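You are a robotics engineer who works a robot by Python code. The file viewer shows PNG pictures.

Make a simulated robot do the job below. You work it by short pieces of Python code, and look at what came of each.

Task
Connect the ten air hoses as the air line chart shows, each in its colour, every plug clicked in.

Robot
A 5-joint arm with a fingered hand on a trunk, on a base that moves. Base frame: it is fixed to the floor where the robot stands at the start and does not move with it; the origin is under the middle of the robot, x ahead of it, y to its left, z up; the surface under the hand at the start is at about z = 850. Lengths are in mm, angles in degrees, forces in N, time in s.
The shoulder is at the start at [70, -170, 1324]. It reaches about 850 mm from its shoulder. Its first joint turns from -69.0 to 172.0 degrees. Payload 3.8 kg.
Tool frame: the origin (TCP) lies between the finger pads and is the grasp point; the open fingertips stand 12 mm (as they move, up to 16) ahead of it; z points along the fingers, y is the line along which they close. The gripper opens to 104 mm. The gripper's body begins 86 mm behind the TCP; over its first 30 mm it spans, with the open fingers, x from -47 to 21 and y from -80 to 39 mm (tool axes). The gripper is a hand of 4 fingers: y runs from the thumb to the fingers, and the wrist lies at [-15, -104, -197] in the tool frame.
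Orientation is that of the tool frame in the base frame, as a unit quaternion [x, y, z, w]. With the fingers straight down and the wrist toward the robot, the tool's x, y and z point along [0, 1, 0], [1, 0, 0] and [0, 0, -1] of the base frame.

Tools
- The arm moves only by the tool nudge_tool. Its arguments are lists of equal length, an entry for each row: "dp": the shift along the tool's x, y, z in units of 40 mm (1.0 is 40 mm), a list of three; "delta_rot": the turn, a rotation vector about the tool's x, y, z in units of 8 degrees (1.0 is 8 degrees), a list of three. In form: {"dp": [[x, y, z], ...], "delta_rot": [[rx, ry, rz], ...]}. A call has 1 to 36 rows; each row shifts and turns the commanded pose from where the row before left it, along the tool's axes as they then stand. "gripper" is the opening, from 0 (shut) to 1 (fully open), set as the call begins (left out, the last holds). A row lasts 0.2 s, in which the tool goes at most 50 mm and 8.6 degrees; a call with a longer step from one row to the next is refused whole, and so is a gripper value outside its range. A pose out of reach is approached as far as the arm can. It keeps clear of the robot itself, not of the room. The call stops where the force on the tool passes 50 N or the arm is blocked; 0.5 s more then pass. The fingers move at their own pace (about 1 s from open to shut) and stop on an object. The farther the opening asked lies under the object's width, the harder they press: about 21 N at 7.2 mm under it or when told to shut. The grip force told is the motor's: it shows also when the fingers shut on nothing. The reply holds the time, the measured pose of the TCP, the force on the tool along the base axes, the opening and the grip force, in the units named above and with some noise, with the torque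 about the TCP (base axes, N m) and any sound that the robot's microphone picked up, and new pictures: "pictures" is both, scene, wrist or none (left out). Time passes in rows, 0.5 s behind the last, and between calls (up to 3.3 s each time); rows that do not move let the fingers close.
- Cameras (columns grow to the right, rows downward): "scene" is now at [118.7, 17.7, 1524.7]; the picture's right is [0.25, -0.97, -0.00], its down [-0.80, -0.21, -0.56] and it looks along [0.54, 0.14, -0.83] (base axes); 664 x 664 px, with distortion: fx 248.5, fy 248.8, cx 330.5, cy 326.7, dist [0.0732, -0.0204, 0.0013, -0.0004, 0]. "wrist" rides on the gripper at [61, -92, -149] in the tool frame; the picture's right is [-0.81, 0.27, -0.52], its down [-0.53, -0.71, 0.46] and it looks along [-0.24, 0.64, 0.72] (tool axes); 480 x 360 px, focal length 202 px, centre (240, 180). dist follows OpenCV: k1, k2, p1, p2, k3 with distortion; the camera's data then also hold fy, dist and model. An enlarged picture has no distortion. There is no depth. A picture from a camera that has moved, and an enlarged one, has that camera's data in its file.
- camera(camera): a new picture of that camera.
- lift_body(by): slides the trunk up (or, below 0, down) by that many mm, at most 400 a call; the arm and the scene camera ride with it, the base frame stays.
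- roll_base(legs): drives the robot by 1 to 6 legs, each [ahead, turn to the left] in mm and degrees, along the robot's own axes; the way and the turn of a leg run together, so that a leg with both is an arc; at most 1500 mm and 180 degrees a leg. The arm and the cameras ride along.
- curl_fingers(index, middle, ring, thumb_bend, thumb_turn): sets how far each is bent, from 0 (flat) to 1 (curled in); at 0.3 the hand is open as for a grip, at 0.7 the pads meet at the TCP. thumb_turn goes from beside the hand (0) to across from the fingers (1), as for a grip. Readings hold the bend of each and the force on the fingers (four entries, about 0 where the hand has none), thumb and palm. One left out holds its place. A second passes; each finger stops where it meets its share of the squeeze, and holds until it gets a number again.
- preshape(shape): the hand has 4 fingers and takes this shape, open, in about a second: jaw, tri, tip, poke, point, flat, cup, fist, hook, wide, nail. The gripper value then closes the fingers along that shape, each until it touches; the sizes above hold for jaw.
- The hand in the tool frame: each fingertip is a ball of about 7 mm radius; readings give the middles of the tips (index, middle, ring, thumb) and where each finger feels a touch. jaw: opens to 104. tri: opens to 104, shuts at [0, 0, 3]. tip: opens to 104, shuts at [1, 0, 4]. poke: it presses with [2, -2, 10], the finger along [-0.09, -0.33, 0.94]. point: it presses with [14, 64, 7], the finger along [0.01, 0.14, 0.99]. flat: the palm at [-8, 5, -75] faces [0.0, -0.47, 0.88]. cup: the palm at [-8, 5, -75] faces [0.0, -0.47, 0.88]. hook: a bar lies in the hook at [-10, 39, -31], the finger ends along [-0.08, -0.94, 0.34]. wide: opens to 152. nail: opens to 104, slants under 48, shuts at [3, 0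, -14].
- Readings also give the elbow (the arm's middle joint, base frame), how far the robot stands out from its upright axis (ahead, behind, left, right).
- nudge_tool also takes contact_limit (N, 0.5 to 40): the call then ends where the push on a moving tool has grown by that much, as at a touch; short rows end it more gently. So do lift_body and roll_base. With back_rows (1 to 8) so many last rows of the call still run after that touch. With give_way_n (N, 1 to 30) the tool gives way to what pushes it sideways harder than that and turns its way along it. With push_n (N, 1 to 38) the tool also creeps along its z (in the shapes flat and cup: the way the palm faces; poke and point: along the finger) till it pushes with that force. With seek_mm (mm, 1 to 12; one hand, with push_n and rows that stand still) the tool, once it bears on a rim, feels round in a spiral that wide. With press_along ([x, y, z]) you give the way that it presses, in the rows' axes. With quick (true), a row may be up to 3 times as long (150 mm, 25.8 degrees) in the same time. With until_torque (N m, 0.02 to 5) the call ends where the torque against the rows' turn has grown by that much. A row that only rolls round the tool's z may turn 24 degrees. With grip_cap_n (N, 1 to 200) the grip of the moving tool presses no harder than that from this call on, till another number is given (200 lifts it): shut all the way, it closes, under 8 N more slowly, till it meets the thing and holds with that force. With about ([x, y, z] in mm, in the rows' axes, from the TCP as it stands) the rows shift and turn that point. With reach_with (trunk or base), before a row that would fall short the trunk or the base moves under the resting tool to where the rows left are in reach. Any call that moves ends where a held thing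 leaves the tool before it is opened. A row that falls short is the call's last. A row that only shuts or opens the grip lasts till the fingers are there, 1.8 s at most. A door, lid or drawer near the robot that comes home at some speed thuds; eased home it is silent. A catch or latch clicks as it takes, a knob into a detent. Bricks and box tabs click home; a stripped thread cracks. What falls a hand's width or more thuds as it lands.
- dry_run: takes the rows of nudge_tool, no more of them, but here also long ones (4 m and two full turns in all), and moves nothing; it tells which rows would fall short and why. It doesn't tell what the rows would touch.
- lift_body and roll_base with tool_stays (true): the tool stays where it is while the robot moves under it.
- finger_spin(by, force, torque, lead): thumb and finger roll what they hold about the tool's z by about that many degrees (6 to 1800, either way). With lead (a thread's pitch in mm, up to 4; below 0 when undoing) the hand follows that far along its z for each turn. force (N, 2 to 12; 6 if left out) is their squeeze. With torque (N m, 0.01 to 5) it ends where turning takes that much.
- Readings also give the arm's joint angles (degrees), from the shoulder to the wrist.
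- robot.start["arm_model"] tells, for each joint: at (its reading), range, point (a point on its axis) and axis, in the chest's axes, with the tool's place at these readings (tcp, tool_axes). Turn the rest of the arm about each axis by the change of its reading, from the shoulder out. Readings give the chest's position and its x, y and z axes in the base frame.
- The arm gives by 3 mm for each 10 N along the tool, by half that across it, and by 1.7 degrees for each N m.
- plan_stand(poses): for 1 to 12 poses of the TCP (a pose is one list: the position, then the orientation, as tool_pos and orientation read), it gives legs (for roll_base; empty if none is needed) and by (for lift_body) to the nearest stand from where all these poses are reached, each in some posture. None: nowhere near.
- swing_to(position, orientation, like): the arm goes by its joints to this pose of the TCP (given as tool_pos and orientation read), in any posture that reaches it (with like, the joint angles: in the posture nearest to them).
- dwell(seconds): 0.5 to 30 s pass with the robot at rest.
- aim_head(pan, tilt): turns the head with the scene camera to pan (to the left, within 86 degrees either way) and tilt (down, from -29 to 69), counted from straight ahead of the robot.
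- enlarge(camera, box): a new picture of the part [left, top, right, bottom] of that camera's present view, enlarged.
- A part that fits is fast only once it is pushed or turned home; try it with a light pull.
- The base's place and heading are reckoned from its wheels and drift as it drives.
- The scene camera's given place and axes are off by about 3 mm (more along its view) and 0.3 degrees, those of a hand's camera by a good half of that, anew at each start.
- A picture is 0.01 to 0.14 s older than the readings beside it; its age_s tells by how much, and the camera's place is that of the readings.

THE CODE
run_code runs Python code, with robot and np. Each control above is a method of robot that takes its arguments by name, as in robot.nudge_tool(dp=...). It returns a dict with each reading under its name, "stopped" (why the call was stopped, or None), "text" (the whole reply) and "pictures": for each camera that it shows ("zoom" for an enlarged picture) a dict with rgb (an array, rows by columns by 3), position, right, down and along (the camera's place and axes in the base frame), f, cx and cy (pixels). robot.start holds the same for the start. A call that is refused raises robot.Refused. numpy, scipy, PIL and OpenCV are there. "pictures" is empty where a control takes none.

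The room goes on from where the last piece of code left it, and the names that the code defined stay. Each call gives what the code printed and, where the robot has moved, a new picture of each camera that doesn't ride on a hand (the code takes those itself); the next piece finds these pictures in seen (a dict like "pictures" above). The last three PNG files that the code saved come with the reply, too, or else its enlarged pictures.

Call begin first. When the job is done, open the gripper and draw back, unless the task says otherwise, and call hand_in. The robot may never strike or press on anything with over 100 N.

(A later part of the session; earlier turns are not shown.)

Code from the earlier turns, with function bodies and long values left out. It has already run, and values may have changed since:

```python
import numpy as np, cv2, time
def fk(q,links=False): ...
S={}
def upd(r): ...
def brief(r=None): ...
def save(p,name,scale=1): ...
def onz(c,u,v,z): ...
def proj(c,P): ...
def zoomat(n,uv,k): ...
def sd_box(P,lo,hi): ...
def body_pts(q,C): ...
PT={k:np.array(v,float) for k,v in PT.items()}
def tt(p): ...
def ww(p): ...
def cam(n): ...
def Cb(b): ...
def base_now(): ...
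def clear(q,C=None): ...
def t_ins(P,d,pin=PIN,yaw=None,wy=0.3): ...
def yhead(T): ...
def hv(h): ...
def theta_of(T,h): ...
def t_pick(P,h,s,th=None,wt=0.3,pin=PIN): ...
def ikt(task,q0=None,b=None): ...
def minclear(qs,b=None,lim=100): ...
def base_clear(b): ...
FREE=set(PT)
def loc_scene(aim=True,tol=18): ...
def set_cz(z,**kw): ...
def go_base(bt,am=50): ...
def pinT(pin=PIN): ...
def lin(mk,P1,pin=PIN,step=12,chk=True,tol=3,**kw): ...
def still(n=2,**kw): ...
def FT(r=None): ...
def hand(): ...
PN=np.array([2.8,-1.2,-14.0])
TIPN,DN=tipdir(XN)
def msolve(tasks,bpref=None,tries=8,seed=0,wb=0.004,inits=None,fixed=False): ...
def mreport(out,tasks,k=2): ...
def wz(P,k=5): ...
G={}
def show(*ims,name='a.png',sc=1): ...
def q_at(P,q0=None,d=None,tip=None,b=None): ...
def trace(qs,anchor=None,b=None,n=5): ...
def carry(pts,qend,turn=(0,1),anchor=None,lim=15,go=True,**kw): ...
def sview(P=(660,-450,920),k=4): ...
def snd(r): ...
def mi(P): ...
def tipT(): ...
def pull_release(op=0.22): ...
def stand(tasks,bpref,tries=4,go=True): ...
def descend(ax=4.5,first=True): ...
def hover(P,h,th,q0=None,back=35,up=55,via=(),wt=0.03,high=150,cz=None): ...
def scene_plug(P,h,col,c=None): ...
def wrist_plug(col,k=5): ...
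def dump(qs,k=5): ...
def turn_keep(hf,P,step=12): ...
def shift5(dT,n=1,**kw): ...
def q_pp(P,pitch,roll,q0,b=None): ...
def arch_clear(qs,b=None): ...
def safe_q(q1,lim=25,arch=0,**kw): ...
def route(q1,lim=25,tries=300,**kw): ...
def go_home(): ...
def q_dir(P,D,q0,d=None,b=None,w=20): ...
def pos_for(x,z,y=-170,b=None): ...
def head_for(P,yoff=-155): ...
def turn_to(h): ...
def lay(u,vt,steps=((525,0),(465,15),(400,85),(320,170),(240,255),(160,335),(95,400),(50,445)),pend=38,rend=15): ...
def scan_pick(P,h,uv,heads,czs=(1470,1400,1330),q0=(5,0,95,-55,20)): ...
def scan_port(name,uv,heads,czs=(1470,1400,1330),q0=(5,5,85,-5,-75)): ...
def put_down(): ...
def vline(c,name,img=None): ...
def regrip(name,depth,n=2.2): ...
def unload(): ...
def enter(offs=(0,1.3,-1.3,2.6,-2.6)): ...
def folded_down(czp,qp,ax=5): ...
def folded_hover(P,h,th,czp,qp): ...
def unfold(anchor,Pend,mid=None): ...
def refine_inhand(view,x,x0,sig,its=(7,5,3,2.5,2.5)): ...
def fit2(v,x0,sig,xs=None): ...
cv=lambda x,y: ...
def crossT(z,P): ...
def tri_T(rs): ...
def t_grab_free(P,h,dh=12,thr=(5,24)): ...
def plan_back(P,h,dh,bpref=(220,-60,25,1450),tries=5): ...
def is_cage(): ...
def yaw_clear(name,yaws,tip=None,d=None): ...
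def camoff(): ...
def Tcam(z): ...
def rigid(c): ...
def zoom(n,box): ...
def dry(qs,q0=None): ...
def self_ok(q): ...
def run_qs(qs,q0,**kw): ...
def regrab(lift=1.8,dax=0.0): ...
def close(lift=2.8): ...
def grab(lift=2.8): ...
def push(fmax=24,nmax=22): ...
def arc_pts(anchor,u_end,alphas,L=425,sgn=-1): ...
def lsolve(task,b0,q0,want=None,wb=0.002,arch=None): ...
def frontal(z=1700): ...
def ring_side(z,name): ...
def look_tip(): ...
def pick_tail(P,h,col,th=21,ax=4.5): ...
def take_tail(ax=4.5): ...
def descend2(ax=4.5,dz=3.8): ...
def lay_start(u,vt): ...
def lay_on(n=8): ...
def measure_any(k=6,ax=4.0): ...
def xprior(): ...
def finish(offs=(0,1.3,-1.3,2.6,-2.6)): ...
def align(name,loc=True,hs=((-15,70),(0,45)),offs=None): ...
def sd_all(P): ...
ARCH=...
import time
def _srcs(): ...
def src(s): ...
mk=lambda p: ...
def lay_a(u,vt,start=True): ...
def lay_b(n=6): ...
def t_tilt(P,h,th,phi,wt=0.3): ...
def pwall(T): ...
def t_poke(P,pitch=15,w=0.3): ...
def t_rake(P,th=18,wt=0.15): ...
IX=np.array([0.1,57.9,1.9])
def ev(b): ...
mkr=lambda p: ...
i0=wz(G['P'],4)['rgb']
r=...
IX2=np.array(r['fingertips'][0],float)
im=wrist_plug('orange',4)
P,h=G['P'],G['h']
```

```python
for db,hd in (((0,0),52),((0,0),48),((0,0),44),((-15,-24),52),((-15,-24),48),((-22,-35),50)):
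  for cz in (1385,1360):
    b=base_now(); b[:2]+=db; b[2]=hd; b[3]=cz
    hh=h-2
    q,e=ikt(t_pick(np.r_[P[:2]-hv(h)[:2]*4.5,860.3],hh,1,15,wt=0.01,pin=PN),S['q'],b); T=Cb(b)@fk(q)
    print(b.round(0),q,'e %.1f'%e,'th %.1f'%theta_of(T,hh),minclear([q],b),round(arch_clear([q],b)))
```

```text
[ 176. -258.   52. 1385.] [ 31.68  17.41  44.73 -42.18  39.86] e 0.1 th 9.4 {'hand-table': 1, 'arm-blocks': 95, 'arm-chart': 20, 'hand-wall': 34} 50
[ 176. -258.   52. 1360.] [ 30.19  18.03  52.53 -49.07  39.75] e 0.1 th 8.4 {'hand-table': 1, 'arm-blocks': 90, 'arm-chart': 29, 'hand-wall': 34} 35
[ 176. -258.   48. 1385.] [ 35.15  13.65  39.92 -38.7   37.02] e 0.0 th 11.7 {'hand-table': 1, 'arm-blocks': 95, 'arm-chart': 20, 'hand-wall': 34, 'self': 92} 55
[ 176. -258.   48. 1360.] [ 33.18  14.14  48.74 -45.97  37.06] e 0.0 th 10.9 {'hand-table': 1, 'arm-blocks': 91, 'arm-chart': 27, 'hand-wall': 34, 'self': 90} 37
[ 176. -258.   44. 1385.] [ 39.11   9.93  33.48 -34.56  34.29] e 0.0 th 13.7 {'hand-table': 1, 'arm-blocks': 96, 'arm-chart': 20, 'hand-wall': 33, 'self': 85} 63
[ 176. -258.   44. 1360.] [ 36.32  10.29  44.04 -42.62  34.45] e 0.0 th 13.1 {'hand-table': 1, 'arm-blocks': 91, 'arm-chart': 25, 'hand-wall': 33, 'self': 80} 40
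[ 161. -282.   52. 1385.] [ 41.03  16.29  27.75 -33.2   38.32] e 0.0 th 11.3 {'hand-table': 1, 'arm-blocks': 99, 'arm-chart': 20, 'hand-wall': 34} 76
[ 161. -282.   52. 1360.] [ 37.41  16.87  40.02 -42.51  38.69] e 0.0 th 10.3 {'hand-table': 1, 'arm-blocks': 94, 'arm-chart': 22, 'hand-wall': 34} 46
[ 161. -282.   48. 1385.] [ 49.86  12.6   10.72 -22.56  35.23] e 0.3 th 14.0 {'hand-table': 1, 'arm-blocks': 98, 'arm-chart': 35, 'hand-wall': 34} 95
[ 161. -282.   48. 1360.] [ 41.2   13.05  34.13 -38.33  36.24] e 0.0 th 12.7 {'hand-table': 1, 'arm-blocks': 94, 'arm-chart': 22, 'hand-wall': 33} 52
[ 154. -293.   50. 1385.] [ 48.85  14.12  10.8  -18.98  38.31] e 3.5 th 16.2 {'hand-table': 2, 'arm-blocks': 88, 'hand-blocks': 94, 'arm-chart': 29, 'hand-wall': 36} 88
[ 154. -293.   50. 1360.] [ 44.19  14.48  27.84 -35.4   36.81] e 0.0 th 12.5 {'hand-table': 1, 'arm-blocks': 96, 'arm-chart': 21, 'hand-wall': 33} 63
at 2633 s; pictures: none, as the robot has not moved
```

```python
src('t_port t_ins yaw_clear scan_port align enter finish push pull_release loc_multi look_tip')
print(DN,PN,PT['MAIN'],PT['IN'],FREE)
```

```text
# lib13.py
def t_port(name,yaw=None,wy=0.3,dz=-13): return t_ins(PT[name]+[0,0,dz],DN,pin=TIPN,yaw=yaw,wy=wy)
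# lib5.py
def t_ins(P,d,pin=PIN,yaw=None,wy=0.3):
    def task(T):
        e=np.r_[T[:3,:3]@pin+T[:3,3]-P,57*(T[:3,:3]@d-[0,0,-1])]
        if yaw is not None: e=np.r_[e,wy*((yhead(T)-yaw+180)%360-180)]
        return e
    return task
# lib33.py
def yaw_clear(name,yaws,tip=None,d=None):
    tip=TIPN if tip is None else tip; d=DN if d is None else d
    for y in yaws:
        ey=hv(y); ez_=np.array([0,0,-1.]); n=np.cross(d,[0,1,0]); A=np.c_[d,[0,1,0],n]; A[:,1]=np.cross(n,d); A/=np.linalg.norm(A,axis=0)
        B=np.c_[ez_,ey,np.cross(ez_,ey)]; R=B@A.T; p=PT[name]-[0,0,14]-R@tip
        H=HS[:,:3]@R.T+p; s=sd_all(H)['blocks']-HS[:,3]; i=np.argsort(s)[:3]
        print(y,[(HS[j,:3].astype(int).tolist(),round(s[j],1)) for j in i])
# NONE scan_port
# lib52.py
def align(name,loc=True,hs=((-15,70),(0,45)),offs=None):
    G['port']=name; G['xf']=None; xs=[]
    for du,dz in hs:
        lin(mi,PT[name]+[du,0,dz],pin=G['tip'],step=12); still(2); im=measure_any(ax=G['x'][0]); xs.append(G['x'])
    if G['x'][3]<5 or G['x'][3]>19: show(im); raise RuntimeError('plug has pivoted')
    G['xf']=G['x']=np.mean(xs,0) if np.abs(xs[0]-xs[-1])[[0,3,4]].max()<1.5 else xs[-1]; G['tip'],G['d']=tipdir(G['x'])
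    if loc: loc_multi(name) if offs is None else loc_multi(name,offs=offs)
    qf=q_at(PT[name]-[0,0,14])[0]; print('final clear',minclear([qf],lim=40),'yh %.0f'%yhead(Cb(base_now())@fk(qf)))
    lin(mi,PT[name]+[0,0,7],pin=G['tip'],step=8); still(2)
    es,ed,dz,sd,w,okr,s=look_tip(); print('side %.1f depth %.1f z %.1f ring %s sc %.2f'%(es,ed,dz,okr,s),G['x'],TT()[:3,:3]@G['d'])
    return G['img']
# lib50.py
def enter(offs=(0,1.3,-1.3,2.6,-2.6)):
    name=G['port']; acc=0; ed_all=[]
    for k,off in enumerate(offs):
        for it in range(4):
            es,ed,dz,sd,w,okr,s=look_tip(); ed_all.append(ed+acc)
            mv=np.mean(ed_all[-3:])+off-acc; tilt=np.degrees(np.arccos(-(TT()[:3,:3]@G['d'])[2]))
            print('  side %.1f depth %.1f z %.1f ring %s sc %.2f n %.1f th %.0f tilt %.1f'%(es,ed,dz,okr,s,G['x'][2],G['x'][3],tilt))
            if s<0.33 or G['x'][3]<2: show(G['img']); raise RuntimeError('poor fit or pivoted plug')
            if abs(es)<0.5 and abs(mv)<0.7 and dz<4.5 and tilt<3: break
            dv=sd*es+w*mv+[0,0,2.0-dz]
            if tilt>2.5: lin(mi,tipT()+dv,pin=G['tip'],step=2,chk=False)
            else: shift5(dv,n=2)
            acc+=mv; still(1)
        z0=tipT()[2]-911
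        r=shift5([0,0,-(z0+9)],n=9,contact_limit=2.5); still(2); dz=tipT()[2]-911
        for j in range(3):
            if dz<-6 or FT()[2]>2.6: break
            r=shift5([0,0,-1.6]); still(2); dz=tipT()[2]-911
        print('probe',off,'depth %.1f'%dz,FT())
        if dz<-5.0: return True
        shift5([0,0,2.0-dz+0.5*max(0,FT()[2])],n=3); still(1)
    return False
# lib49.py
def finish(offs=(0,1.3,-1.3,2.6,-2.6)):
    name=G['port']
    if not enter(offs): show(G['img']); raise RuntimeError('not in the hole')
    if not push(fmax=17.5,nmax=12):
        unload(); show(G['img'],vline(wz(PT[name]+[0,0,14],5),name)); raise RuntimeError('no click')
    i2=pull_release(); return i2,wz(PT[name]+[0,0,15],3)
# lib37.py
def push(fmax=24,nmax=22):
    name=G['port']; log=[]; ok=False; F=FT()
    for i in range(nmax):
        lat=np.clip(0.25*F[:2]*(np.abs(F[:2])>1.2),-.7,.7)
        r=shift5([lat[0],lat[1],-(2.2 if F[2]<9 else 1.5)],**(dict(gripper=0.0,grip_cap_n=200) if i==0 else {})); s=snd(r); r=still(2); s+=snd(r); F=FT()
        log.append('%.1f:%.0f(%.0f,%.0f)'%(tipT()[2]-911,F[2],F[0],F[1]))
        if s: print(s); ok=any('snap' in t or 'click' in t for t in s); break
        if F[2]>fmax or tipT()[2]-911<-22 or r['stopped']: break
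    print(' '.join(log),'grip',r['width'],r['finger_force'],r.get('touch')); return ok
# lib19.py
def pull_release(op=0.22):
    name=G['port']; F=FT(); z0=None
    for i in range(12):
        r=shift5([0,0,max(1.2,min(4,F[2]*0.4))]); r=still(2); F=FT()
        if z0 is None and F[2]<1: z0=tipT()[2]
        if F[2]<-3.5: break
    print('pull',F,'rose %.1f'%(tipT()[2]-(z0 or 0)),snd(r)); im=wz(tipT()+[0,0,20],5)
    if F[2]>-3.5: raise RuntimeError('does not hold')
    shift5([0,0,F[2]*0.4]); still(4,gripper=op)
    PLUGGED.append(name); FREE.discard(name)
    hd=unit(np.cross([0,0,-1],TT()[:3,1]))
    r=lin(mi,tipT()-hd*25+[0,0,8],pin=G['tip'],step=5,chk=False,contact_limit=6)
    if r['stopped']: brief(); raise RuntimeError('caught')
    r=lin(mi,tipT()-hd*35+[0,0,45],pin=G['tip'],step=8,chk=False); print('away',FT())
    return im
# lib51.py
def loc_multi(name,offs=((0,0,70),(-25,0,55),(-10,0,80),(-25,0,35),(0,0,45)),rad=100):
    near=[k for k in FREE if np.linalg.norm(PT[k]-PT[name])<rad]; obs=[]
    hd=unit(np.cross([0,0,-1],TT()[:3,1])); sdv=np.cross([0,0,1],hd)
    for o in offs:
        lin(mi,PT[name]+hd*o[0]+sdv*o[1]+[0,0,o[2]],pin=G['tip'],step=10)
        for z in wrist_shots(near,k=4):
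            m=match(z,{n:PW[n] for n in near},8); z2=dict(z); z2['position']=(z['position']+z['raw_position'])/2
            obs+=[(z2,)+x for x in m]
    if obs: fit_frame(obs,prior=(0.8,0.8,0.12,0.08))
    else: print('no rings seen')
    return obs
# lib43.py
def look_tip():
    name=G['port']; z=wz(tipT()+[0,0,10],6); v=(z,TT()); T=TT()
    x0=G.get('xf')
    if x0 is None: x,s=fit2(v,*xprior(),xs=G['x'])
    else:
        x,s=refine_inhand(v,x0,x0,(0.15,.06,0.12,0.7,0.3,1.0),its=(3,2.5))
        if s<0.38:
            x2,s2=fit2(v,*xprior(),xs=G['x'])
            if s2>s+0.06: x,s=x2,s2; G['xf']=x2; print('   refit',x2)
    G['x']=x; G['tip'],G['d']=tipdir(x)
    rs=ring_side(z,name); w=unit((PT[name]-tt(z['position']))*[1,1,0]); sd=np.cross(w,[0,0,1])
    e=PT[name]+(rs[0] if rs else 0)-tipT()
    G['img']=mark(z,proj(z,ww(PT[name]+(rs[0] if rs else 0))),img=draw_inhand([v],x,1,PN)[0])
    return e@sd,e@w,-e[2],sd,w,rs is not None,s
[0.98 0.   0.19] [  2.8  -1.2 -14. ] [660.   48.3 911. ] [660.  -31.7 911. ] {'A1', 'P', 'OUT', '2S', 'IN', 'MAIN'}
at 2633 s; pictures: none, as the robot has not moved
```

```python
G['th']=13; mk=lambda p:t_pick(p,G['h'],1,13,wt=0.01,pin=PN)
set_cz(1470)
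for hd in (52,46):
    turn_to(hd)
    q,e=ikt(mk(np.r_[P[:2]-hv(h)[:2]*20,1005]),S['q']); print(q,e,minclear([q])); safe_q(q,lim=15)
b=base_now(); b[3]=1358
q,e=ikt(mk(np.r_[P[:2]-hv(h)[:2]*22,856.5+48]),S['q'],b); print(q,e,minclear([q],b),arch_clear([q],b))
safe_q(q,lim=15); set_cz(1358,contact_limit=5); brief(); still(2)
im=wrist_plug('orange'); show(im,cam('wrist')['rgb'])
```

```text
[ 28.91  19.86  61.78 -58.77  35.98] 0.0903346508333942 {'arm-chart': 71, 'hand-wall': 31}
Traceback (most recent call last):
  File "code316", line 4, in <module>
    turn_to(hd)
    ~~~~~~~^^^^
RuntimeError: turn not clear
at 2637 s; pictures: scene
```

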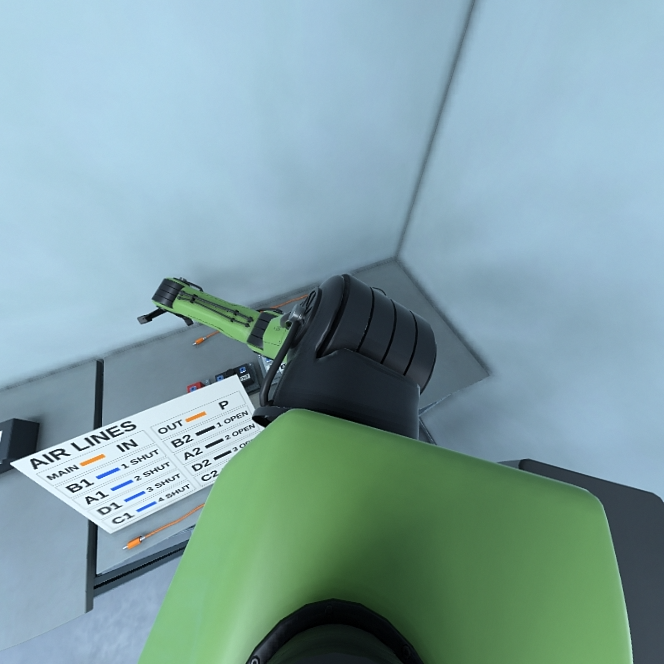

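```python
q,e=ikt(mk(np.r_[P[:2]-hv(h)[:2]*20-[45,0],1005]),S['q']); safe_q(q,lim=15)
turn_to(46)
b=base_now(); b[3]=1358
q,e=ikt(mk(np.r_[P[:2]-hv(h)[:2]*22,856.5+48]),S['q'],b); print(q,e,minclear([q],b),arch_clear([q],b))
safe_q(q,lim=15); set_cz(1358,contact_limit=5); brief(); still(2)
im=wrist_plug('orange'); show(im,cam('wrist')['rgb'])
```

```text
[ 32.9   13.91  59.46 -57.06  31.97] 0.05293510668824853 {'hand-table': 46, 'arm-chart': 34, 'hand-wall': 30, 'self': 89} 20.832537910894757
t 2648.3 p [793.0, 346.0, 891.1] q [ 32.9  13.9  59.2 -56.9  32. ] F [-0.2, -0.5, 0.0] w 25.2 ff 0.1 base [269.0, -167.4, 69.7] cz 1360.1 stop None
wrist plug [858.87  20.94 856.5 ] 103.0 0.61 moved [-0.2  -0.34  0.  ]
at 2649 s; pictures: scene, a.png
```

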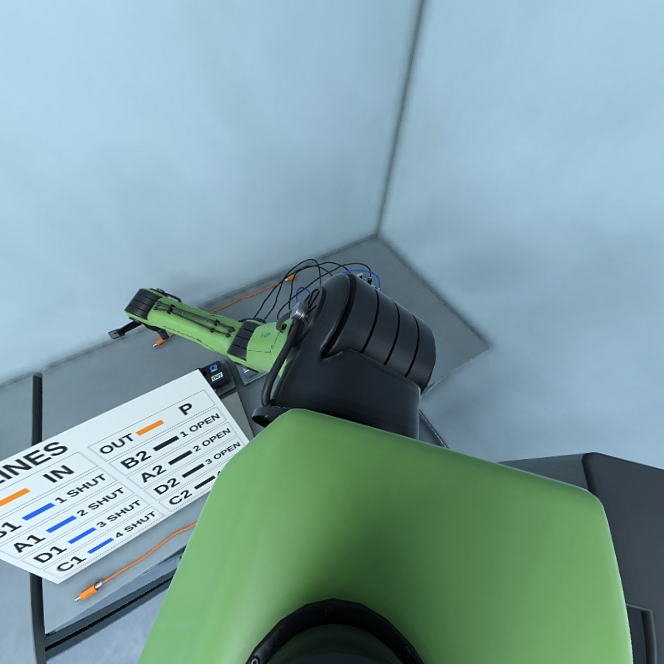

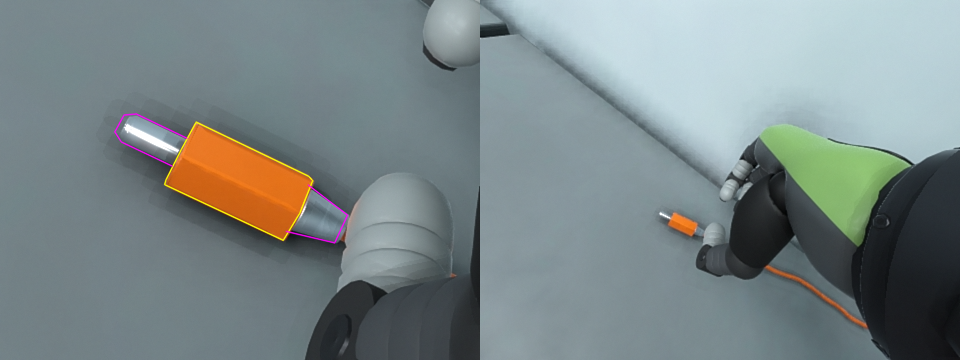

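```python
descend2(ax=5)
i0=wz(G['P'],4)['rgb']
im=grab(1.0); still(8,gripper=0.0,grip_cap_n=11); hand(); print(is_cage(),S['r'].get('touch'),G['d'],G['tip']); show(i0,im)
```

```text
at [ 0.95 -0.12  3.67] [ 0.07  0.26 -0.16] theta 10.4 None
close at [ 1.09 -0.75  4.86] [-0.18 -0.18 -0.09]
w 5.8 ff 7.6 fF [8.0, 0.1, 0.0, 0.1, 7.9, 0.0] tips [2.8, 7.4, -12.8] [2.9, -14.2, -15.1]
w 5.7 ff 10.3 fF [9.4, 0.0, 0.0, 0.0, 9.1, 0.0] tips [3.9, 8.6, -13.2] [1.6, -14.1, -14.7]
inhand [ 5.47 -0.26  3.65 11.39  0.56  1.09] score 0.51 [0.51, 0.5, 0.51] cage True
w 5.6 ff 10.7 fF [11.7, 0.0, 0.0, 0.0, 11.8, 0.1] tips [2.8, 8.8, -12.8] [2.3, -12.5, -15.3]
True [[1.2, 4.1, -8.9], None, None, [2.1, -7.5, -9.3]] [0.98 0.01 0.2 ] [32.93 -1.16 -4.21]
at 2662 s; pictures: scene, a.png
```

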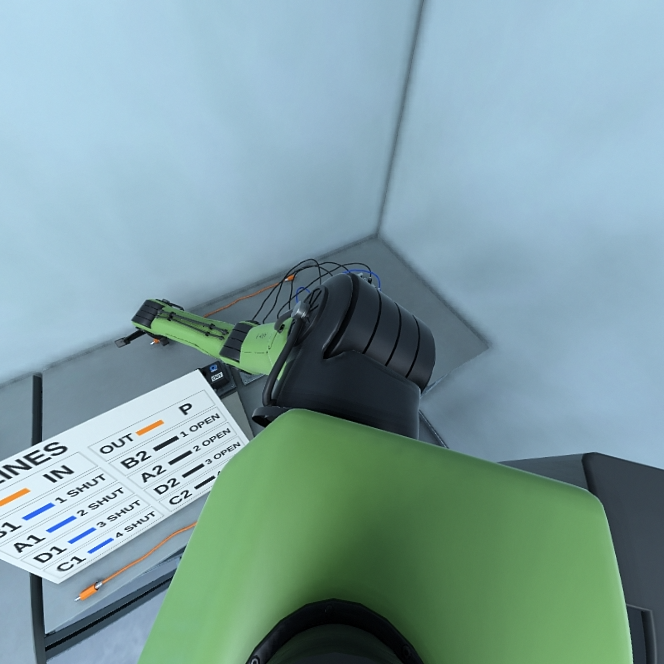

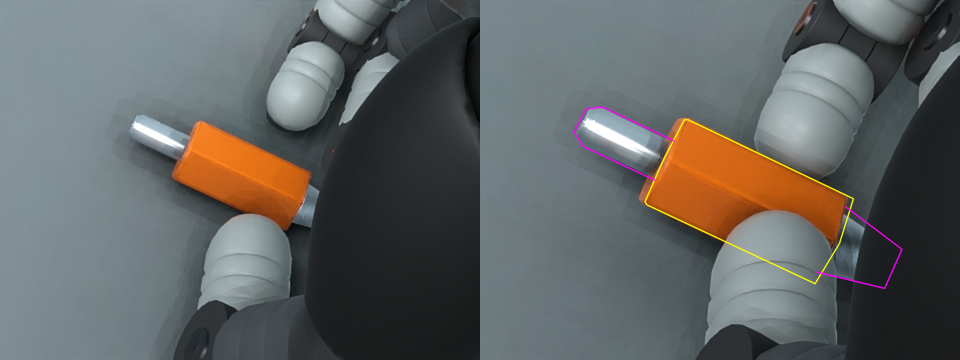

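```python
set_cz(1478,contact_limit=6); hand()
q=S['q']; plan=[]
for P_,D in (((815,30,1040),(0,.9,.4)),((790,30,1130),(0,.8,.6)),((770,30,1250),(0,.45,.9)),((740,25,1380),(0,.15,1)),((700,10,1550),(0,0,1)),((660,0,1690),(0,0,1))):
    q,e,d=q_dir(np.array(P_,float),D,q,d=G['d'],w=8); plan.append(q); print(P_,q,e,d,minclear([q]),round(arch_clear([q])))
for k in range(3): carry([],plan[k],contact_limit=4)
brief(); hand()
c=cam('scene'); show(zoomat('scene',proj(c,ww([800,-100,1000])),2.5)['rgb'],cam('wrist')['rgb'])
```

```text
w 5.6 ff 11.0 fF [11.8, 0.0, 0.0, 0.0, 12.0, 0.0] tips [2.8, 8.8, -12.8] [2.3, -12.5, -15.3]
(815, 30, 1040) [ 17.73  11.75  78.07 -43.82  60.16] 0.0 [0.   0.91 0.41] {'arm-chart': 39, 'hand-wall': 80, 'self': 69} 41
(790, 30, 1130) [ 11.65  13.01  97.45 -46.46  70.24] 0.0 [0.  0.8 0.6] {'arm-chart': 58, 'self': 77} 35
(770, 30, 1250) [  8.49  15.64 111.1  -38.48  92.18] 0.0 [-0.    0.45  0.89] {'arm-chart': 89, 'self': 89} 34
(740, 25, 1380) [ 12.88  16.35 124.55 -44.21 106.13] 0.0 [-0.    0.15  0.99] {'self': 91} 30
(700, 10, 1550) [ 34.97  11.22 137.86 -73.82 105.77] 0.0 [ 0. -0.  1.] {'arm-chart': 75, 'self': 82} 109
(660, 0, 1690) [  64.89    4.35  135.78 -101.32   98.34] 0.0 [-0. -0.  1.] {} 252
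carry rows 7 poserr 0 anchor 0 {'arm-chart': 39, 'hand-wall': 40, 'self': 69}
carry rows 6 poserr 0 anchor 0 {'arm-chart': 42, 'hand-wall': 84, 'self': 70}
carry rows 7 poserr 0 anchor 0 {'arm-chart': 63, 'self': 79}
t 2683.4 p [692.3, 347.3, 1244.2] q [  8.5  15.4 111.4 -38.6  92.2] F [-0.5, 0.6, 0.0] w 5.8 ff 10.6 base [269.0, -167.4, 69.7] cz 1477.0 stop None
   >> touch: [[0.5, 4.0, -9.3], -, -, [2.2, -9.1, -9.9]] | joints allow a turn about the tool's z of: [0.0, -10.0]
w 5.8 ff 10.6 fF [11.7, 0.1, 0.0, 0.0, 11.6, 0.0] tips [2.8, 8.8, -12.8] [2.3, -12.5, -15.3]
at 2683 s; pictures: scene, a.png
```

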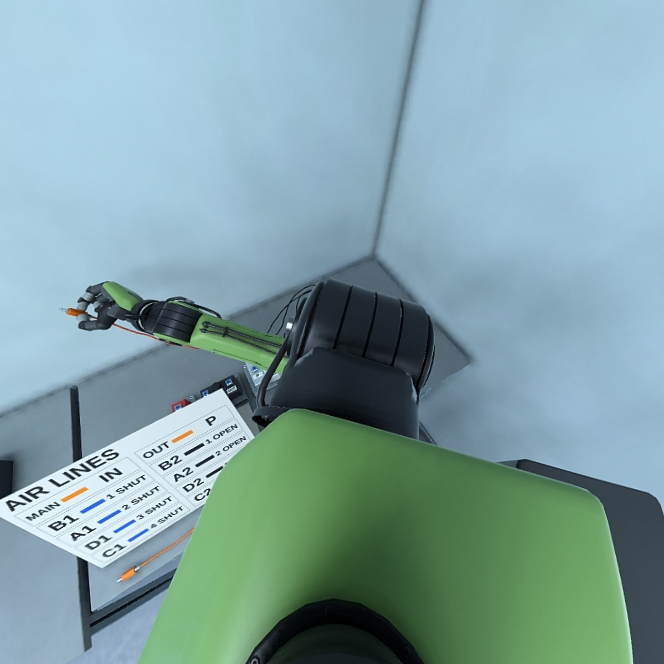

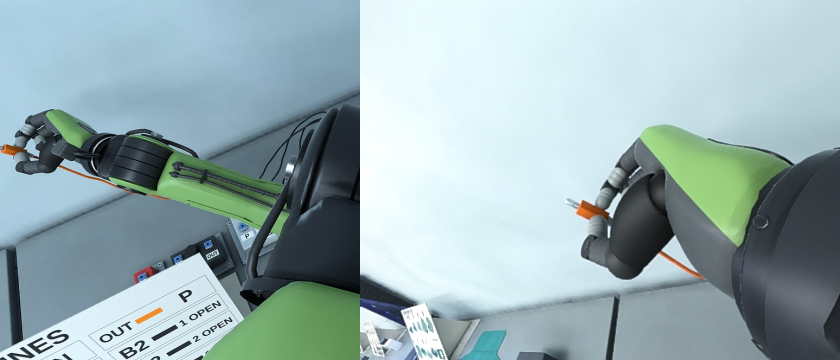

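```python
carry([],plan[3],contact_limit=4); brief(); upd(robot.dwell(seconds=1.5))
c=cam('scene'); i1=zoomat('scene',proj(c,ww([740,-20,1050])),2.2)['rgb']
carry([],plan[4]); carry([],plan[5]); upd(robot.dwell(seconds=1.5)); hand()
c=cam('scene'); show(i1,zoomat('scene',proj(c,ww([680,-20,1200])),2)['rgb'])
```

```text
carry rows 8 poserr 0 anchor 0 {'arm-chart': 94, 'self': 90}
t 2689.4 p [667.2, 333.1, 1378.9] q [ 13.2  16.  124.5 -44.6 105.3] F [-0.9, -0.1, -0.5] w 5.8 ff 10.9 base [269.0, -167.4, 69.7] cz 1477.0 stop None
   >> touch: [[1.2, 3.3, -7.9], -, -, [2.0, -9.1, -10.4]] | joints allow a turn about the tool's z of: [0.0, 0.0]
carry rows 10 poserr 0 anchor 0 {'arm-chart': 75, 'self': 79}
carry rows 9 poserr 0 anchor 0 {'arm-chart': 75, 'self': 83}
w 5.8 ff 11.2 fF [11.7, 0.0, 0.0, 0.0, 11.5, 0.1] tips [4.3, 8.9, -12.2] [2.3, -12.5, -15.3]
at 2698 s; pictures: scene, a.png
```

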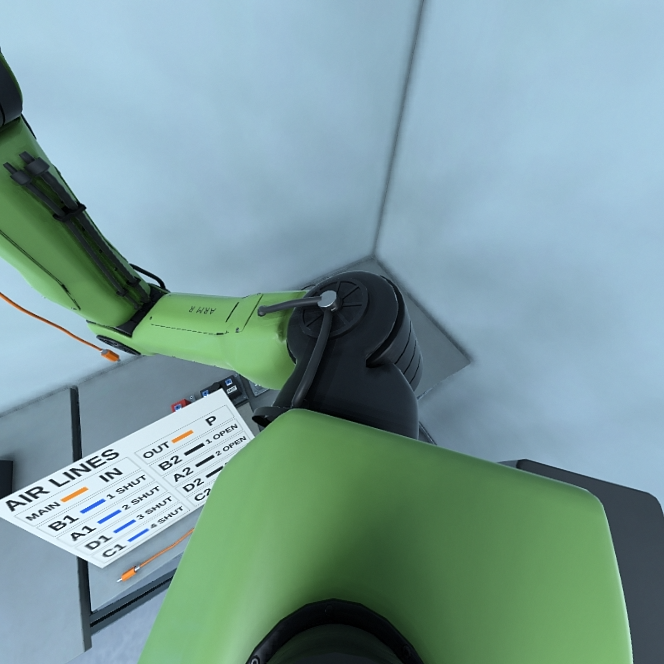

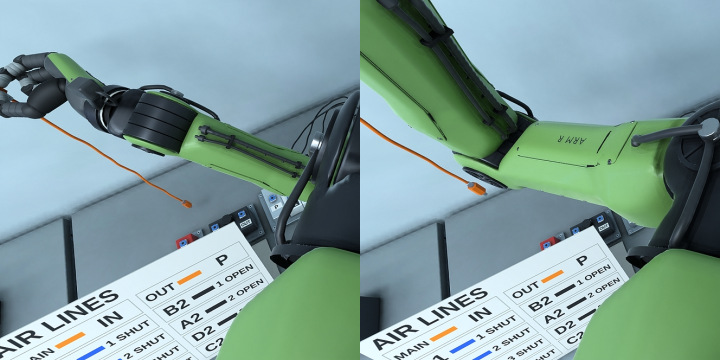

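```python
t0=time.time()
tk=t_grab_free(np.array([490,-290.]),-110)
o=msolve([tk],bpref=(60,-250,20,1400),tries=4); mreport(o,[tk],3); print(time.time()-t0)
for oo in o[:3]:
    print(round(arch_clear([oo[2][0][1]],np.r_[oo[1],oo[2][0][0]])))
for nm,b0 in (('MAIN',(122,-320,75,1281)),('IN',(126,-313,67,1394))):
    tk=t_ins(PT[nm]-[0,0,13],G['d'],pin=G['tip'])
    o2=msolve([tk],bpref=b0,tries=2); mreport(o2,[tk],1); print(round(arch_clear([o2[0][2][0][1]],np.r_[o2[0][1],o2[0][2][0][0]])))
```

```text
cost 0.2 b [ 126. -185.   13. 1476.] q [  19.   -1.   48. -108. -148.] yh 169 err 0.2 {'hand-table': 0, 'arm-blocks': 40, 'self': 10} {}

4.2752251625061035
-15
-16
-28
cost 6.5 b [ 123. -397.   83. 1311.] q [-15.  50.  85.  13. -35.] yh 142 err 0.4 {'arm-blocks': 33, 'hand-blocks': -1, 'hand-chart': 38} {}

-65
cost 0.3 b [ 118. -324.   69. 1422.] q [-15.  30.  78.  19. -54.] yh 124 err 0.0 {'arm-blocks': 40, 'hand-blocks': 2} {}

-29
at 2698 s; pictures: none, as the robot has not moved
```

```python
def who(q,b):
    A,H,T=body_pts(q,Cb(b)); B=np.vstack([A,H]); s=[]
    for k,(lo,hi) in enumerate(ARCH):
        d=sd_box(B[:,:3],lo,hi)-B[:,3]; i=d.argmin()
        if d[i]<5: s.append('box%d pt%d %s r%.0f d%.0f'%(k,i,B[i,:3].round(0),B[i,3],d[i]))
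    print('    ',s)
for y in (110,118,126,134):
    tk=t_ins(PT['MAIN']-[0,0,13],G['d'],pin=G['tip'],yaw=y,wy=1)
    b,q=lsolve(tk,(122,-320,72,1350),np.array([-10,35,80,15,-50.]),arch=0,want={'hand-blocks':-3}); who(q,b)
print(yaw_clear('MAIN',(110,120,130),G['tip'],G['d']))
```

```text
theta -78 arch 24 cost 253.7 b [  98. -350.   66. 1254.] q [  1.  26. 102. -24. -56.] yh 113 err 3.4 {'arm-table': 38, 'hand-blocks': 11, 'arm-chart': -2, 'hand-chart': 12} {}
     []
theta -78 arch -2 cost 114.9 b [ 113. -377.   71. 1318.] q [ -1.  28.  90.  -9. -55.] yh 119 err 1.6 {'hand-blocks': 11, 'arm-chart': 13, 'hand-chart': 13} {}
     ['box5 pt7 [ 482. -316. 1008.] r50 d-2']
theta -78 arch -7 cost 47.8 b [ -15. -472.   89. 1230.] q [ -1.  60.  66.   7. -22.] yh 127 err 0.7 {'arm-blocks': 43, 'hand-blocks': 11, 'arm-chart': 29, 'hand-chart': 14} {}
     ['box5 pt7 [ 488. -314. 1039.] r50 d-7']
theta -78 arch -3 cost 11.9 b [  44. -279.   76. 1372.] q [-15.  47.  68.  29. -38.] yh 134 err 0.7 {'arm-blocks': 36, 'hand-blocks': -4, 'arm-chart': 40, 'hand-chart': 21} {}
     ['box5 pt7 [ 500. -285. 1095.] r50 d-3']
110 [([3, -14, -13], np.float64(9.6)), ([3, 14, -13], np.float64(11.2)), ([2, -26, -15], np.float64(16.6))]
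120 [([3, -14, -13], np.float64(9.6)), ([3, 14, -13], np.float64(11.2)), ([2, -26, -15], np.float64(16.6))]
130 [([63, -98, -157], np.float64(3.6)), ([3, -14, -13], np.float64(9.6)), ([3, 14, -13], np.float64(11.2))]
None
at 2698 s; pictures: none, as the robot has not moved
```

```python
def dens(L,s=10):
    L=np.array(L,float); return np.vstack([np.linspace(a,b,int(np.linalg.norm(b-a)/s)+2) for a,b in zip(L[:-1],L[1:])])
HOSE=dens([(641,-272,915),(641,-272,950),(635,-275,1000),(600,-300,1040),(560,-340,1055),(543,-385,1060),(560,-430,1060),(600,-470,1040),(641,-455,960)])
ARCH=ARCH[:5]
def arch_clear(qs,b=None):
    b=base_now() if b is None else b; m=1e9
    for q in qs:
        A,H,T=body_pts(q,Cb(b)); B=np.vstack([A,H])
        for lo,hi in ARCH: m=min(m,(sd_box(B[:,:3],lo,hi)-B[:,3]).min())
        m=min(m,(np.linalg.norm(B[:,None,:3]-HOSE[None],axis=2)-B[:,3:4]).min()-3)
    return m
W_={'hand-blocks':4,'hand-chart':10,'arm-chart':38,'arm-blocks':30}
for y in (120,125,129):
    tk=t_ins(PT['MAIN']-[0,0,13],G['d'],pin=G['tip'],yaw=y,wy=1)
    for b0 in ((122,-320,72,1300),(50,-290,75,1370)):
        b,q=lsolve(tk,b0,np.array([-10,40,75,20,-45.]),arch=10,want=W_); who(q,b)
for y in (112,119):
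    tk=t_ins(PT['IN']-[0,0,13],G['d'],pin=G['tip'],yaw=y,wy=1)
    b,q=lsolve(tk,(100,-300,68,1400),np.array([-15,30,78,19,-54.]),arch=10,want=W_); who(q,b)
```

```text
theta -79 arch 29 cost 37.6 b [ 167. -350.   69. 1343.] q [ -7.  20.  95.  -7. -63.] yh 121 err 1.2 {'arm-blocks': 52, 'hand-blocks': 10, 'arm-chart': 18, 'hand-chart': 11} {'col': 40}
     []
theta -79 arch 29 cost 37.6 b [  88. -363.   72. 1309.] q [ -4.  34.  89.  -6. -49.] yh 121 err 1.3 {'arm-blocks': 52, 'hand-blocks': 10, 'arm-chart': 18, 'hand-chart': 11} {}
     []
theta -79 arch 7 cost 6.4 b [  88. -357.   74. 1314.] q [ -7.  39.  88.  -1. -44.] yh 125 err 0.5 {'arm-blocks': 44, 'hand-blocks': 11, 'arm-chart': 30, 'hand-chart': 11} {}
     []
theta -79 arch 6 cost 6.5 b [  93. -345.   73. 1315.] q [ -9.  38.  90.  -1. -45.] yh 125 err 0.5 {'arm-blocks': 44, 'hand-blocks': 11, 'arm-chart': 30, 'hand-chart': 11} {}
     []
theta -79 arch 10 cost 0.1 b [   4. -331.   74. 1233.] q [-11.  60.  86.   7. -24.] yh 129 err 0.0 {'arm-blocks': 39, 'hand-blocks': 6, 'arm-chart': 38, 'hand-chart': 13} {}
     []
theta -79 arch 10 cost 0.1 b [   4. -331.   74. 1233.] q [-11.  60.  86.   7. -24.] yh 129 err 0.0 {'arm-blocks': 39, 'hand-blocks': 6, 'arm-chart': 38, 'hand-chart': 13} {}
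     []
theta -79 arch 55 cost 3.7 b [ 118. -315.   60. 1410.] q [ -9.  19.  83.   7. -65.] yh 112 err 0.4 {'hand-blocks': 2, 'arm-chart': 32, 'hand-chart': 34} {}
     []
theta -79 arch 28 cost 0.4 b [  98. -304.   64. 1402.] q [-14.  29.  82.  13. -55.] yh 119 err 0.0 {'arm-blocks': 52, 'hand-blocks': 2, 'arm-chart': 53} {}
     []
at 2698 s; pictures: none, as the robot has not moved
```

```python
frontal()
go_base((15,-333,-12))
upd(robot.dwell(seconds=1.5))
c=loc_scene(); hand(); print(is_cage(),pinT(PN))
ZA=zoomat('scene',proj(c,ww([580,-380,1000])),4); save(ZA,'a.png')
```

```text
[ 67.65   1.85 120.57 -92.22  92.  ] 0 zmin 1690 upmin 0.99 {}
w 5.8 ff 11.5 fF [11.7, 0.1, 0.1, 0.0, 11.5, 0.0] tips [4.3, 8.9, -12.2] [2.3, -12.5, -15.3]
legs [[0.0, -21.0], [-179.0, 0.0], [0.0, -37.0]]
base [  13.58 -334.17  -12.21 1476.69]
frame: n 4 shift [-1.61 -0.06 -0.01  0.14] rms 0.02
w 5.8 ff 10.3 fF [11.3, 0.1, 0.1, 0.0, 10.5, 0.0] tips [4.3, 8.9, -12.2] [2.3, -12.5, -15.3]
True [ 557.73 -612.2  1701.14]
at 2708 s; pictures: scene, a.png
```

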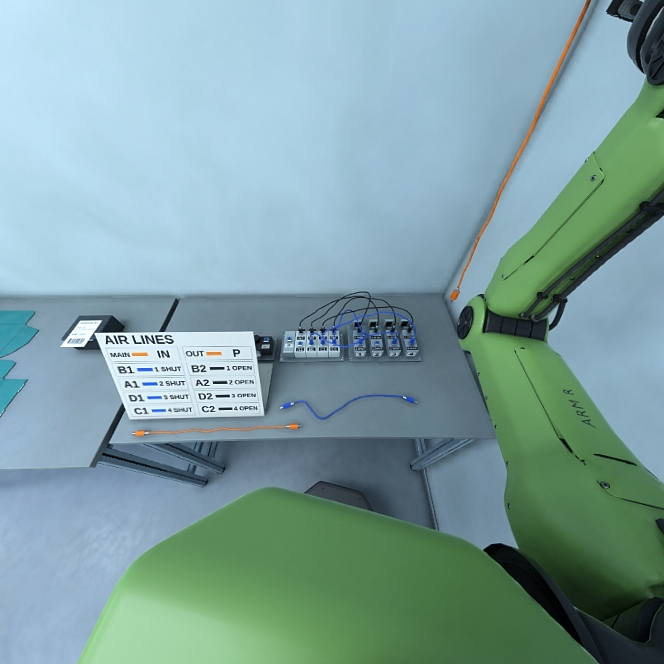

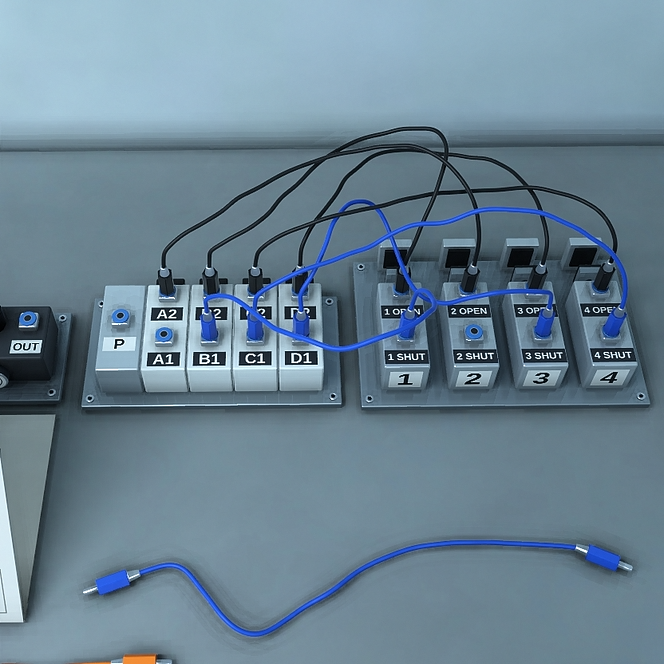

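```python
for Pt,ht in (((500,-290),-110),((480,-290),-100),((490,-330),-110),((500,-240),-100),((470,-330),-95)):
    print(Pt,ht,round(np.linalg.norm(np.array(Pt)-PT['MAIN'][:2])))
    tk=t_grab_free(np.array(Pt,float),ht)
    for b0 in ((126,-185,13,1476),(90,-290,25,1476)):
        b,q=lsolve(tk,b0,np.array([19,0,48,-108,-148.]),arch=15,wb=0.004); who(q,b)
```

```text
(500, -290) -110 374
theta 24 arch 3 cost 7.0 b [ 131. -186.   19. 1478.] q [  18.    1.   47. -108. -146.] yh 172 err 0.3 {'hand-table': 0, 'arm-blocks': 40, 'self': 22} {}
     ['box3 pt12 [ 615. -216. 1019.] r50 d3']
theta 23 arch 3 cost 7.8 b [ 108. -249.   21. 1458.] q [  24.   -2.   42. -109. -142.] yh 172 err 0.3 {'hand-table': 0, 'arm-blocks': 41, 'self': 8} {}
     ['box3 pt12 [ 614. -217. 1020.] r50 d3']
(480, -290) -100 383
theta 18 arch 14 cost 0.2 b [  99. -190.   19. 1480.] q [  18.    2.   50. -108. -154.] yh 178 err 0.2 {'hand-table': 0, 'arm-chart': 59, 'self': 23} {}
     []
theta 24 arch 15 cost 0.1 b [  96. -248.   23. 1468.] q [  22.   -1.   42. -108. -142.] yh 174 err 0.1 {'hand-table': 0, 'arm-blocks': 51, 'arm-chart': 56, 'self': 10} {}
     []
(490, -330) -110 415
theta 23 arch -17 cost 58.1 b [ 111. -189.   17. 1478.] q [  17.    4.   49. -107. -150.] yh 172 err 1.5 {'hand-table': 0, 'arm-blocks': 34} {}
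     ['box3 pt12 [ 600. -256. 1023.] r50 d-17']
theta 23 arch -17 cost 58.3 b [ 102. -271.   21. 1467.] q [  21.   -1.   46. -108. -143.] yh 173 err 1.6 {'hand-table': 0, 'arm-blocks': 35, 'self': 11} {}
     ['box3 pt12 [ 600. -256. 1023.] r50 d-17']
(500, -240) -100 330
theta 12 arch 11 cost 1.5 b [ 113.  -75.    1. 1454.] q [  26.   -2.   44. -108. -158.] yh 164 err 0.2 {'hand-table': 0, 'arm-blocks': 53, 'arm-chart': 43, 'self': 9} {}
     []
theta 24 arch 11 cost 1.1 b [  99. -202.   10. 1427.] q [  33.   -8.   32. -108. -133.] yh 159 err 0.2 {'hand-table': 0, 'arm-blocks': 47, 'arm-chart': 44, 'self': 10} {}
     []
(470, -330) -95 423
theta 23 arch 15 cost 0.2 b [  80. -167.   23. 1480.] q [  13.    9.   53. -108. -158.] yh -177 err 0.2 {'hand-table': 0, 'arm-blocks': 54} {}
     []
theta 24 arch 15 cost 0.2 b [  86. -287.   30. 1480.] q [  18.    2.   48. -108. -147.] yh -177 err 0.2 {'hand-table': 0, 'arm-blocks': 54} {}
     []
at 2708 s; pictures: none, as the robot has not moved
```

```python
lay_a(488,-620)
c=cam('scene'); z=zoomat('scene',proj(c,ww([490,-520,900])),4); save(z,'a.png')
```

```text
0 600 [  9.61  15.69 139.   -44.1  112.79] 0.0 [-0.09  0.01  1.  ] {'self': 89}
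0 500 [ -2.75  15.47 131.33 -28.71 112.13] 0.0 [-0.  0.  1.] {'self': 91}
carry rows 15 poserr 0 anchor 0 {'self': 55}
carry rows 6 poserr 0 anchor 0 {'self': 91}
carry rows 5 poserr 0 anchor 0 {'self': 55}
carry rows 5 poserr 0 anchor 0 {'self': 57}
carry rows 5 poserr 0 anchor 0 {'self': 55}
carry rows 5 poserr 0 anchor 0 {'self': 46}
at 2730 s; pictures: scene, a.png
```

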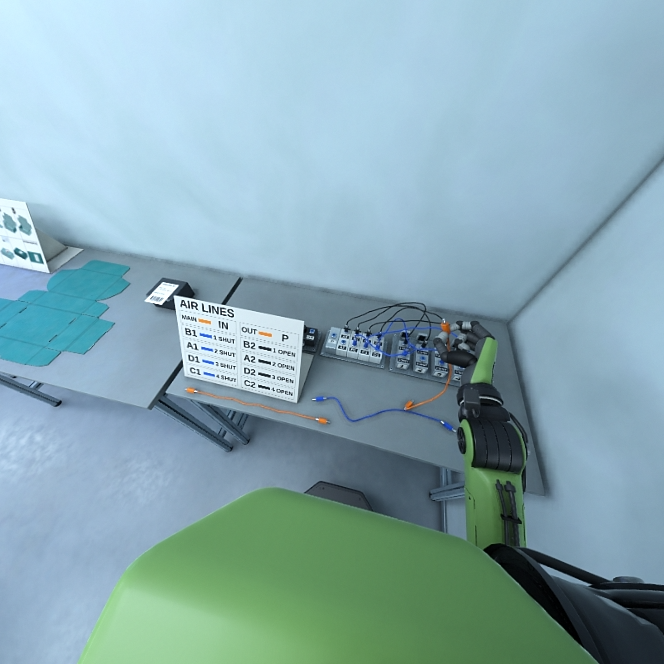

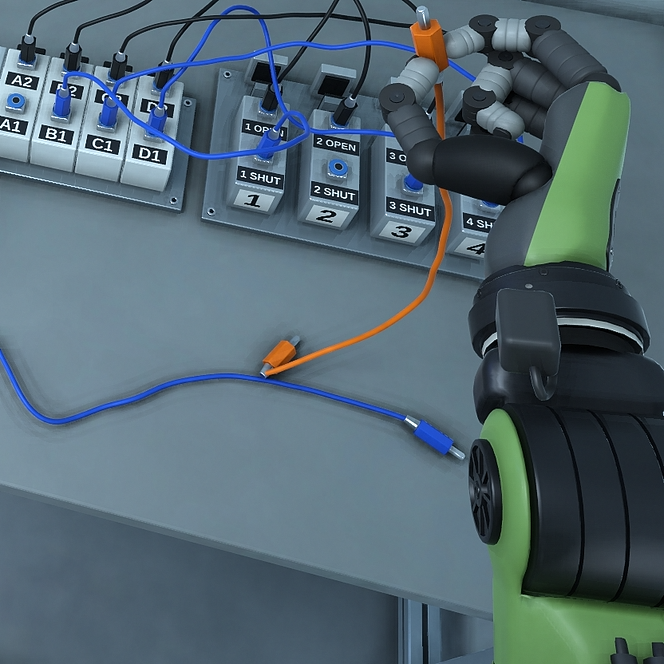

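```python
lay(485,-620,steps=((420,220),(415,290)))
c=cam('scene'); z1=zoomat('scene',proj(c,ww([490,-430,900])),4)
lay(482,-620,steps=((410,350),(400,400)))
c=cam('scene'); z=zoomat('scene',proj(c,ww([490,-380,900])),4); show(z1['rgb'],z['rgb']); print(pinT(PN),base_now(),S['q'])
```

```text
carry rows 5 poserr 0 anchor 0 {'self': 50}
carry rows 5 poserr 0 anchor 0 {'self': 52}
carry rows 5 poserr 0 anchor 0 {'self': 55}
carry rows 5 poserr 0 anchor 0 {'self': 49}
[ 481.61 -221.63 1249.76] [  14.69 -333.26   32.63 1476.9 ] [-19.4  13.2 138.6 -33.6  77.9]
at 2741 s; pictures: scene, a.png
```

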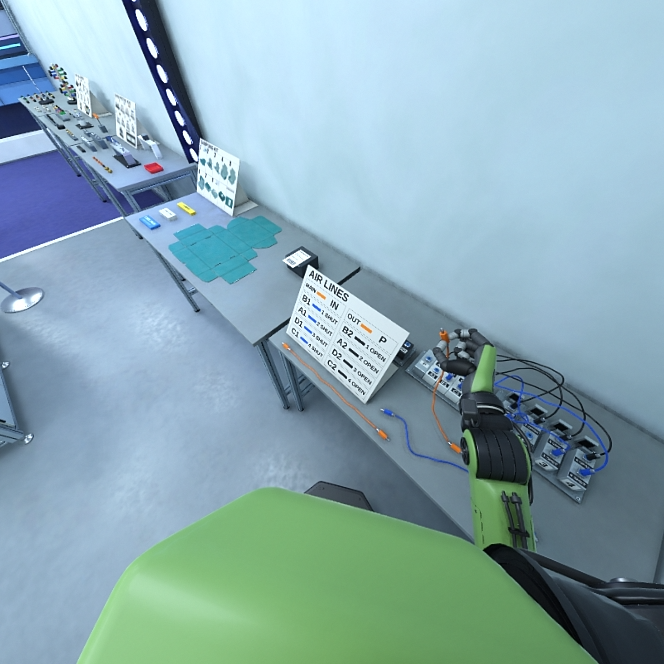

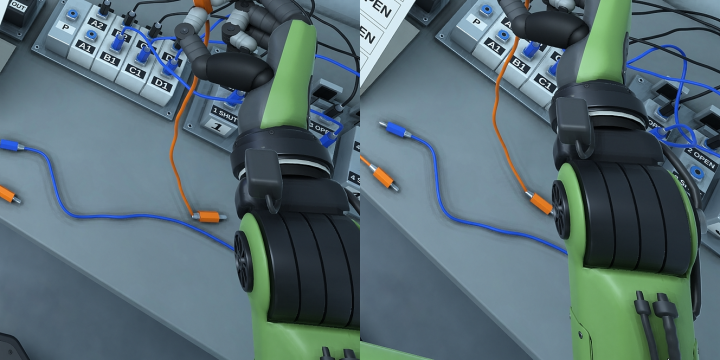

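```python
print(tt(onz(z,180*664/360,203*664/360,857)))
tk=t_ins(PT['MAIN']-[0,0,13],G['d'],pin=G['tip'])
for hd in (66,70,74,78):
  for cz in (1300,1260,1230):
    b=base_now(); b[2]=hd; b[3]=cz
    q,e=ikt(tk,np.array([-11,58,86,7,-26.]),b); T=Cb(b)@fk(q)
    print(hd,cz,q,'e %.1f'%e,'yh %.0f'%yhead(T),minclear([q],b,lim=60),round(arch_clear([q],b)),round(base_clear(b)['chest']))
```

```text
[ 484.92 -396.68  856.7 ]
66 1300 [  6.28  30.19  82.3  -10.44 -53.09] e 0.0 yh 109 {'hand-table': 33, 'hand-blocks': 11, 'arm-chart': -26, 'hand-chart': 13} 106 187
66 1260 [  6.09  32.93  89.72 -18.18 -50.3 ] e 0.0 yh 108 {'hand-table': 33, 'hand-blocks': 11, 'arm-chart': -25, 'hand-chart': 13} 107 161
66 1230 [  6.67  34.79  94.59 -24.14 -48.47] e 0.0 yh 107 {'arm-table': 45, 'hand-table': 33, 'hand-blocks': 11, 'arm-chart': -26, 'hand-chart': 13} 111 147
70 1300 [  0.61  38.09  82.54  -5.31 -44.83] e 0.0 yh 115 {'hand-table': 33, 'hand-blocks': 11, 'arm-chart': -8, 'hand-chart': 13} 76 192
70 1260 [ -0.53  42.39  89.86 -11.94 -40.43] e 0.0 yh 114 {'hand-table': 33, 'hand-blocks': 11, 'arm-chart': -5, 'hand-chart': 13} 66 167
70 1230 [ -0.79  45.6   94.77 -17.16 -37.13] e 0.0 yh 114 {'hand-table': 33, 'hand-blocks': 11, 'arm-chart': -5, 'hand-chart': 13} 63 153
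74 1300 [ -6.04  46.84  80.08   4.98 -36.2 ] e 0.0 yh 123 {'hand-table': 33, 'arm-blocks': 50, 'hand-blocks': 11, 'arm-chart': 16, 'hand-chart': 13} 41 198
74 1260 [ -9.02  53.89  85.62   3.72 -29.56] e 0.0 yh 126 {'hand-table': 33, 'arm-blocks': 44, 'hand-blocks': 11, 'arm-chart': 29, 'hand-chart': 13} 18 174
74 1230 [-11.39  60.31  87.81   6.14 -23.85] e 0.0 yh 130 {'hand-table': 33, 'arm-blocks': 37, 'hand-blocks': 4, 'arm-chart': 42, 'hand-chart': 14} 0 161
78 1300 [-12.04  54.64  72.98  21.53 -29.58] e 0.0 yh 134 {'hand-table': 33, 'arm-blocks': 33, 'hand-blocks': -4, 'arm-chart': 46, 'hand-chart': 20} 14 204
78 1260 [-15.15  62.3   74.58  27.29 -23.5 ] e 0.0 yh 141 {'hand-table': 33, 'arm-blocks': 32, 'hand-blocks': -1, 'hand-chart': 36} -8 182
78 1230 [-16.64  67.76  73.87  33.71 -19.51] e 0.0 yh 147 {'hand-table': 33, 'arm-blocks': 27, 'hand-blocks': 0, 'hand-chart': 51} -18 169
at 2741 s; pictures: none, as the robot has not moved
```

```python
def best_hc(P,hds,czs,q0):
    out=[]
    for hd in hds:
        for cz in czs:
            b=base_now(); b[2]=hd; b[3]=cz
            q,e=q_at(P,q0,b=b)
            if e>1 or q[1]<-8 or (q[0]<-20 and q[1]<0): continue
            c=clear(q,b); a=arch_clear([q],b)
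            sc=min(c['arm-chart'],c['hand-chart']+10,c['arm-blocks']+10,c['hand-blocks']+25,a+30,c['self']+50,c['arm-table'])
            out.append((sc,hd,cz,q,round(c['arm-chart']),round(c['hand-chart']),round(c['hand-blocks']),round(a),round(yhead(Cb(b)@fk(q)))))
    out.sort(key=lambda o:-o[0]); return out
for P_ in ((600,-185,1060),(640,-150,1030),(655,-110,1005),(660,-60,995),(660,-10,990),(650,48,985)):
    print(P_)
    for o in best_hc(np.array(P_,float),range(33,80,4),(1477,1420,1360,1300),np.array([-8,25,90,5,-55.]))[:4]: print('   ',round(o[0]),o[1:])
```

```text
(600, -185, 1060)
    50 (61, 1477, array([-31.61,  60.68,  81.81,  45.56, -34.72]), 219, 41, 105, 20, 146)
    36 (57, 1420, array([-30.85,  69.4 ,  88.3 ,  45.26, -28.99]), 222, 43, 101, 6, 150)
    32 (53, 1477, array([-24.23,  46.66,  99.3 ,  11.33, -41.29]), 195, 22, 147, 20, 121)
    28 (49, 1300, array([-22.66,  83.55, 100.03,  40.73, -15.19]), 223, 44, 100, -2, 153)
(640, -150, 1030)
    38 (65, 1477, array([-24.57,  53.98,  73.86,  40.04, -35.32]), 178, 35, 74, 8, 137)
    35 (53, 1300, array([-20.64,  75.74, 100.2 ,  23.78, -16.71]), 180, 36, 72, 5, 139)
    33 (61, 1420, array([-25.33,  61.6 ,  83.56,  35.66, -29.84]), 181, 37, 72, 3, 139)
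    28 (57, 1360, array([-24.03,  69.35,  91.62,  31.68, -23.5 ]), 183, 38, 71, -2, 141)
(655, -110, 1005)
    35 (61, 1420, array([-16.3 ,  48.25,  88.26,  11.9 , -37.  ]), 115, 28, 69, 5, 121)
    34 (61, 1477, array([-11.49,  38.04,  79.12,  13.51, -45.79]), 103, 24, 82, 20, 115)
    33 (57, 1360, array([-12.86,  48.61, 102.06,  -6.89, -35.69]), 100, 23, 86, 17, 113)
    31 (57, 1420, array([-10.04,  38.26,  92.91,  -2.11, -45.35]), 92, 21, 94, 33, 110)
(660, -60, 995)
    38 (69, 1420, array([-16.95,  52.4 ,  77.19,  24.84, -33.34]), 87, 37, 48, 8, 131)
    38 (73, 1477, array([-14.81,  46.78,  63.05,  34.75, -37.96]), 87, 37, 48, 8, 131)
    38 (69, 1477, array([-11.31,  42.06,  69.3 ,  23.24, -41.78]), 70, 28, 66, 24, 123)
    37 (65, 1360, array([-16.51,  57.48,  90.08,  12.66, -28.5 ]), 81, 33, 54, 7, 128)
(660, -10, 990)
    55 (77, 1420, array([-16.93,  55.2 ,  65.74,  37.02, -30.76]), 65, 45, 58, 29, 140)
    54 (73, 1360, array([-18.01,  62.12,  77.37,  29.86, -25.09]), 67, 45, 56, 24, 141)
    44 (69, 1300, array([-16.68,  68.11,  88.5 ,  19.37, -19.24]), 60, 44, 63, 14, 138)
    40 (77, 1477, array([-10.91,  45.41,  58.95,  33.18, -38.4 ]), 42, 30, 72, 44, 131)
(650, 48, 985)
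    47 (77, 1300, array([-17.29,  70.14,  77.03,  33.65, -17.99]), 47, 43, 63, 39, 149)
    16 (77, 1360, array([-14.18,  58.58,  78.32,  20.62, -26.53]), 16, 26, 68, 48, 137)
    -9 (73, 1300, array([-11.49,  61.45,  92.76,   1.54, -22.77]), -9, 7, 73, 26, 129)
    -10 (77, 1420, array([ -8.84,  47.27,  72.3 ,  16.86, -36.16]), -10, 6, 73, 72, 129)
at 2741 s; pictures: none, as the robot has not moved
```

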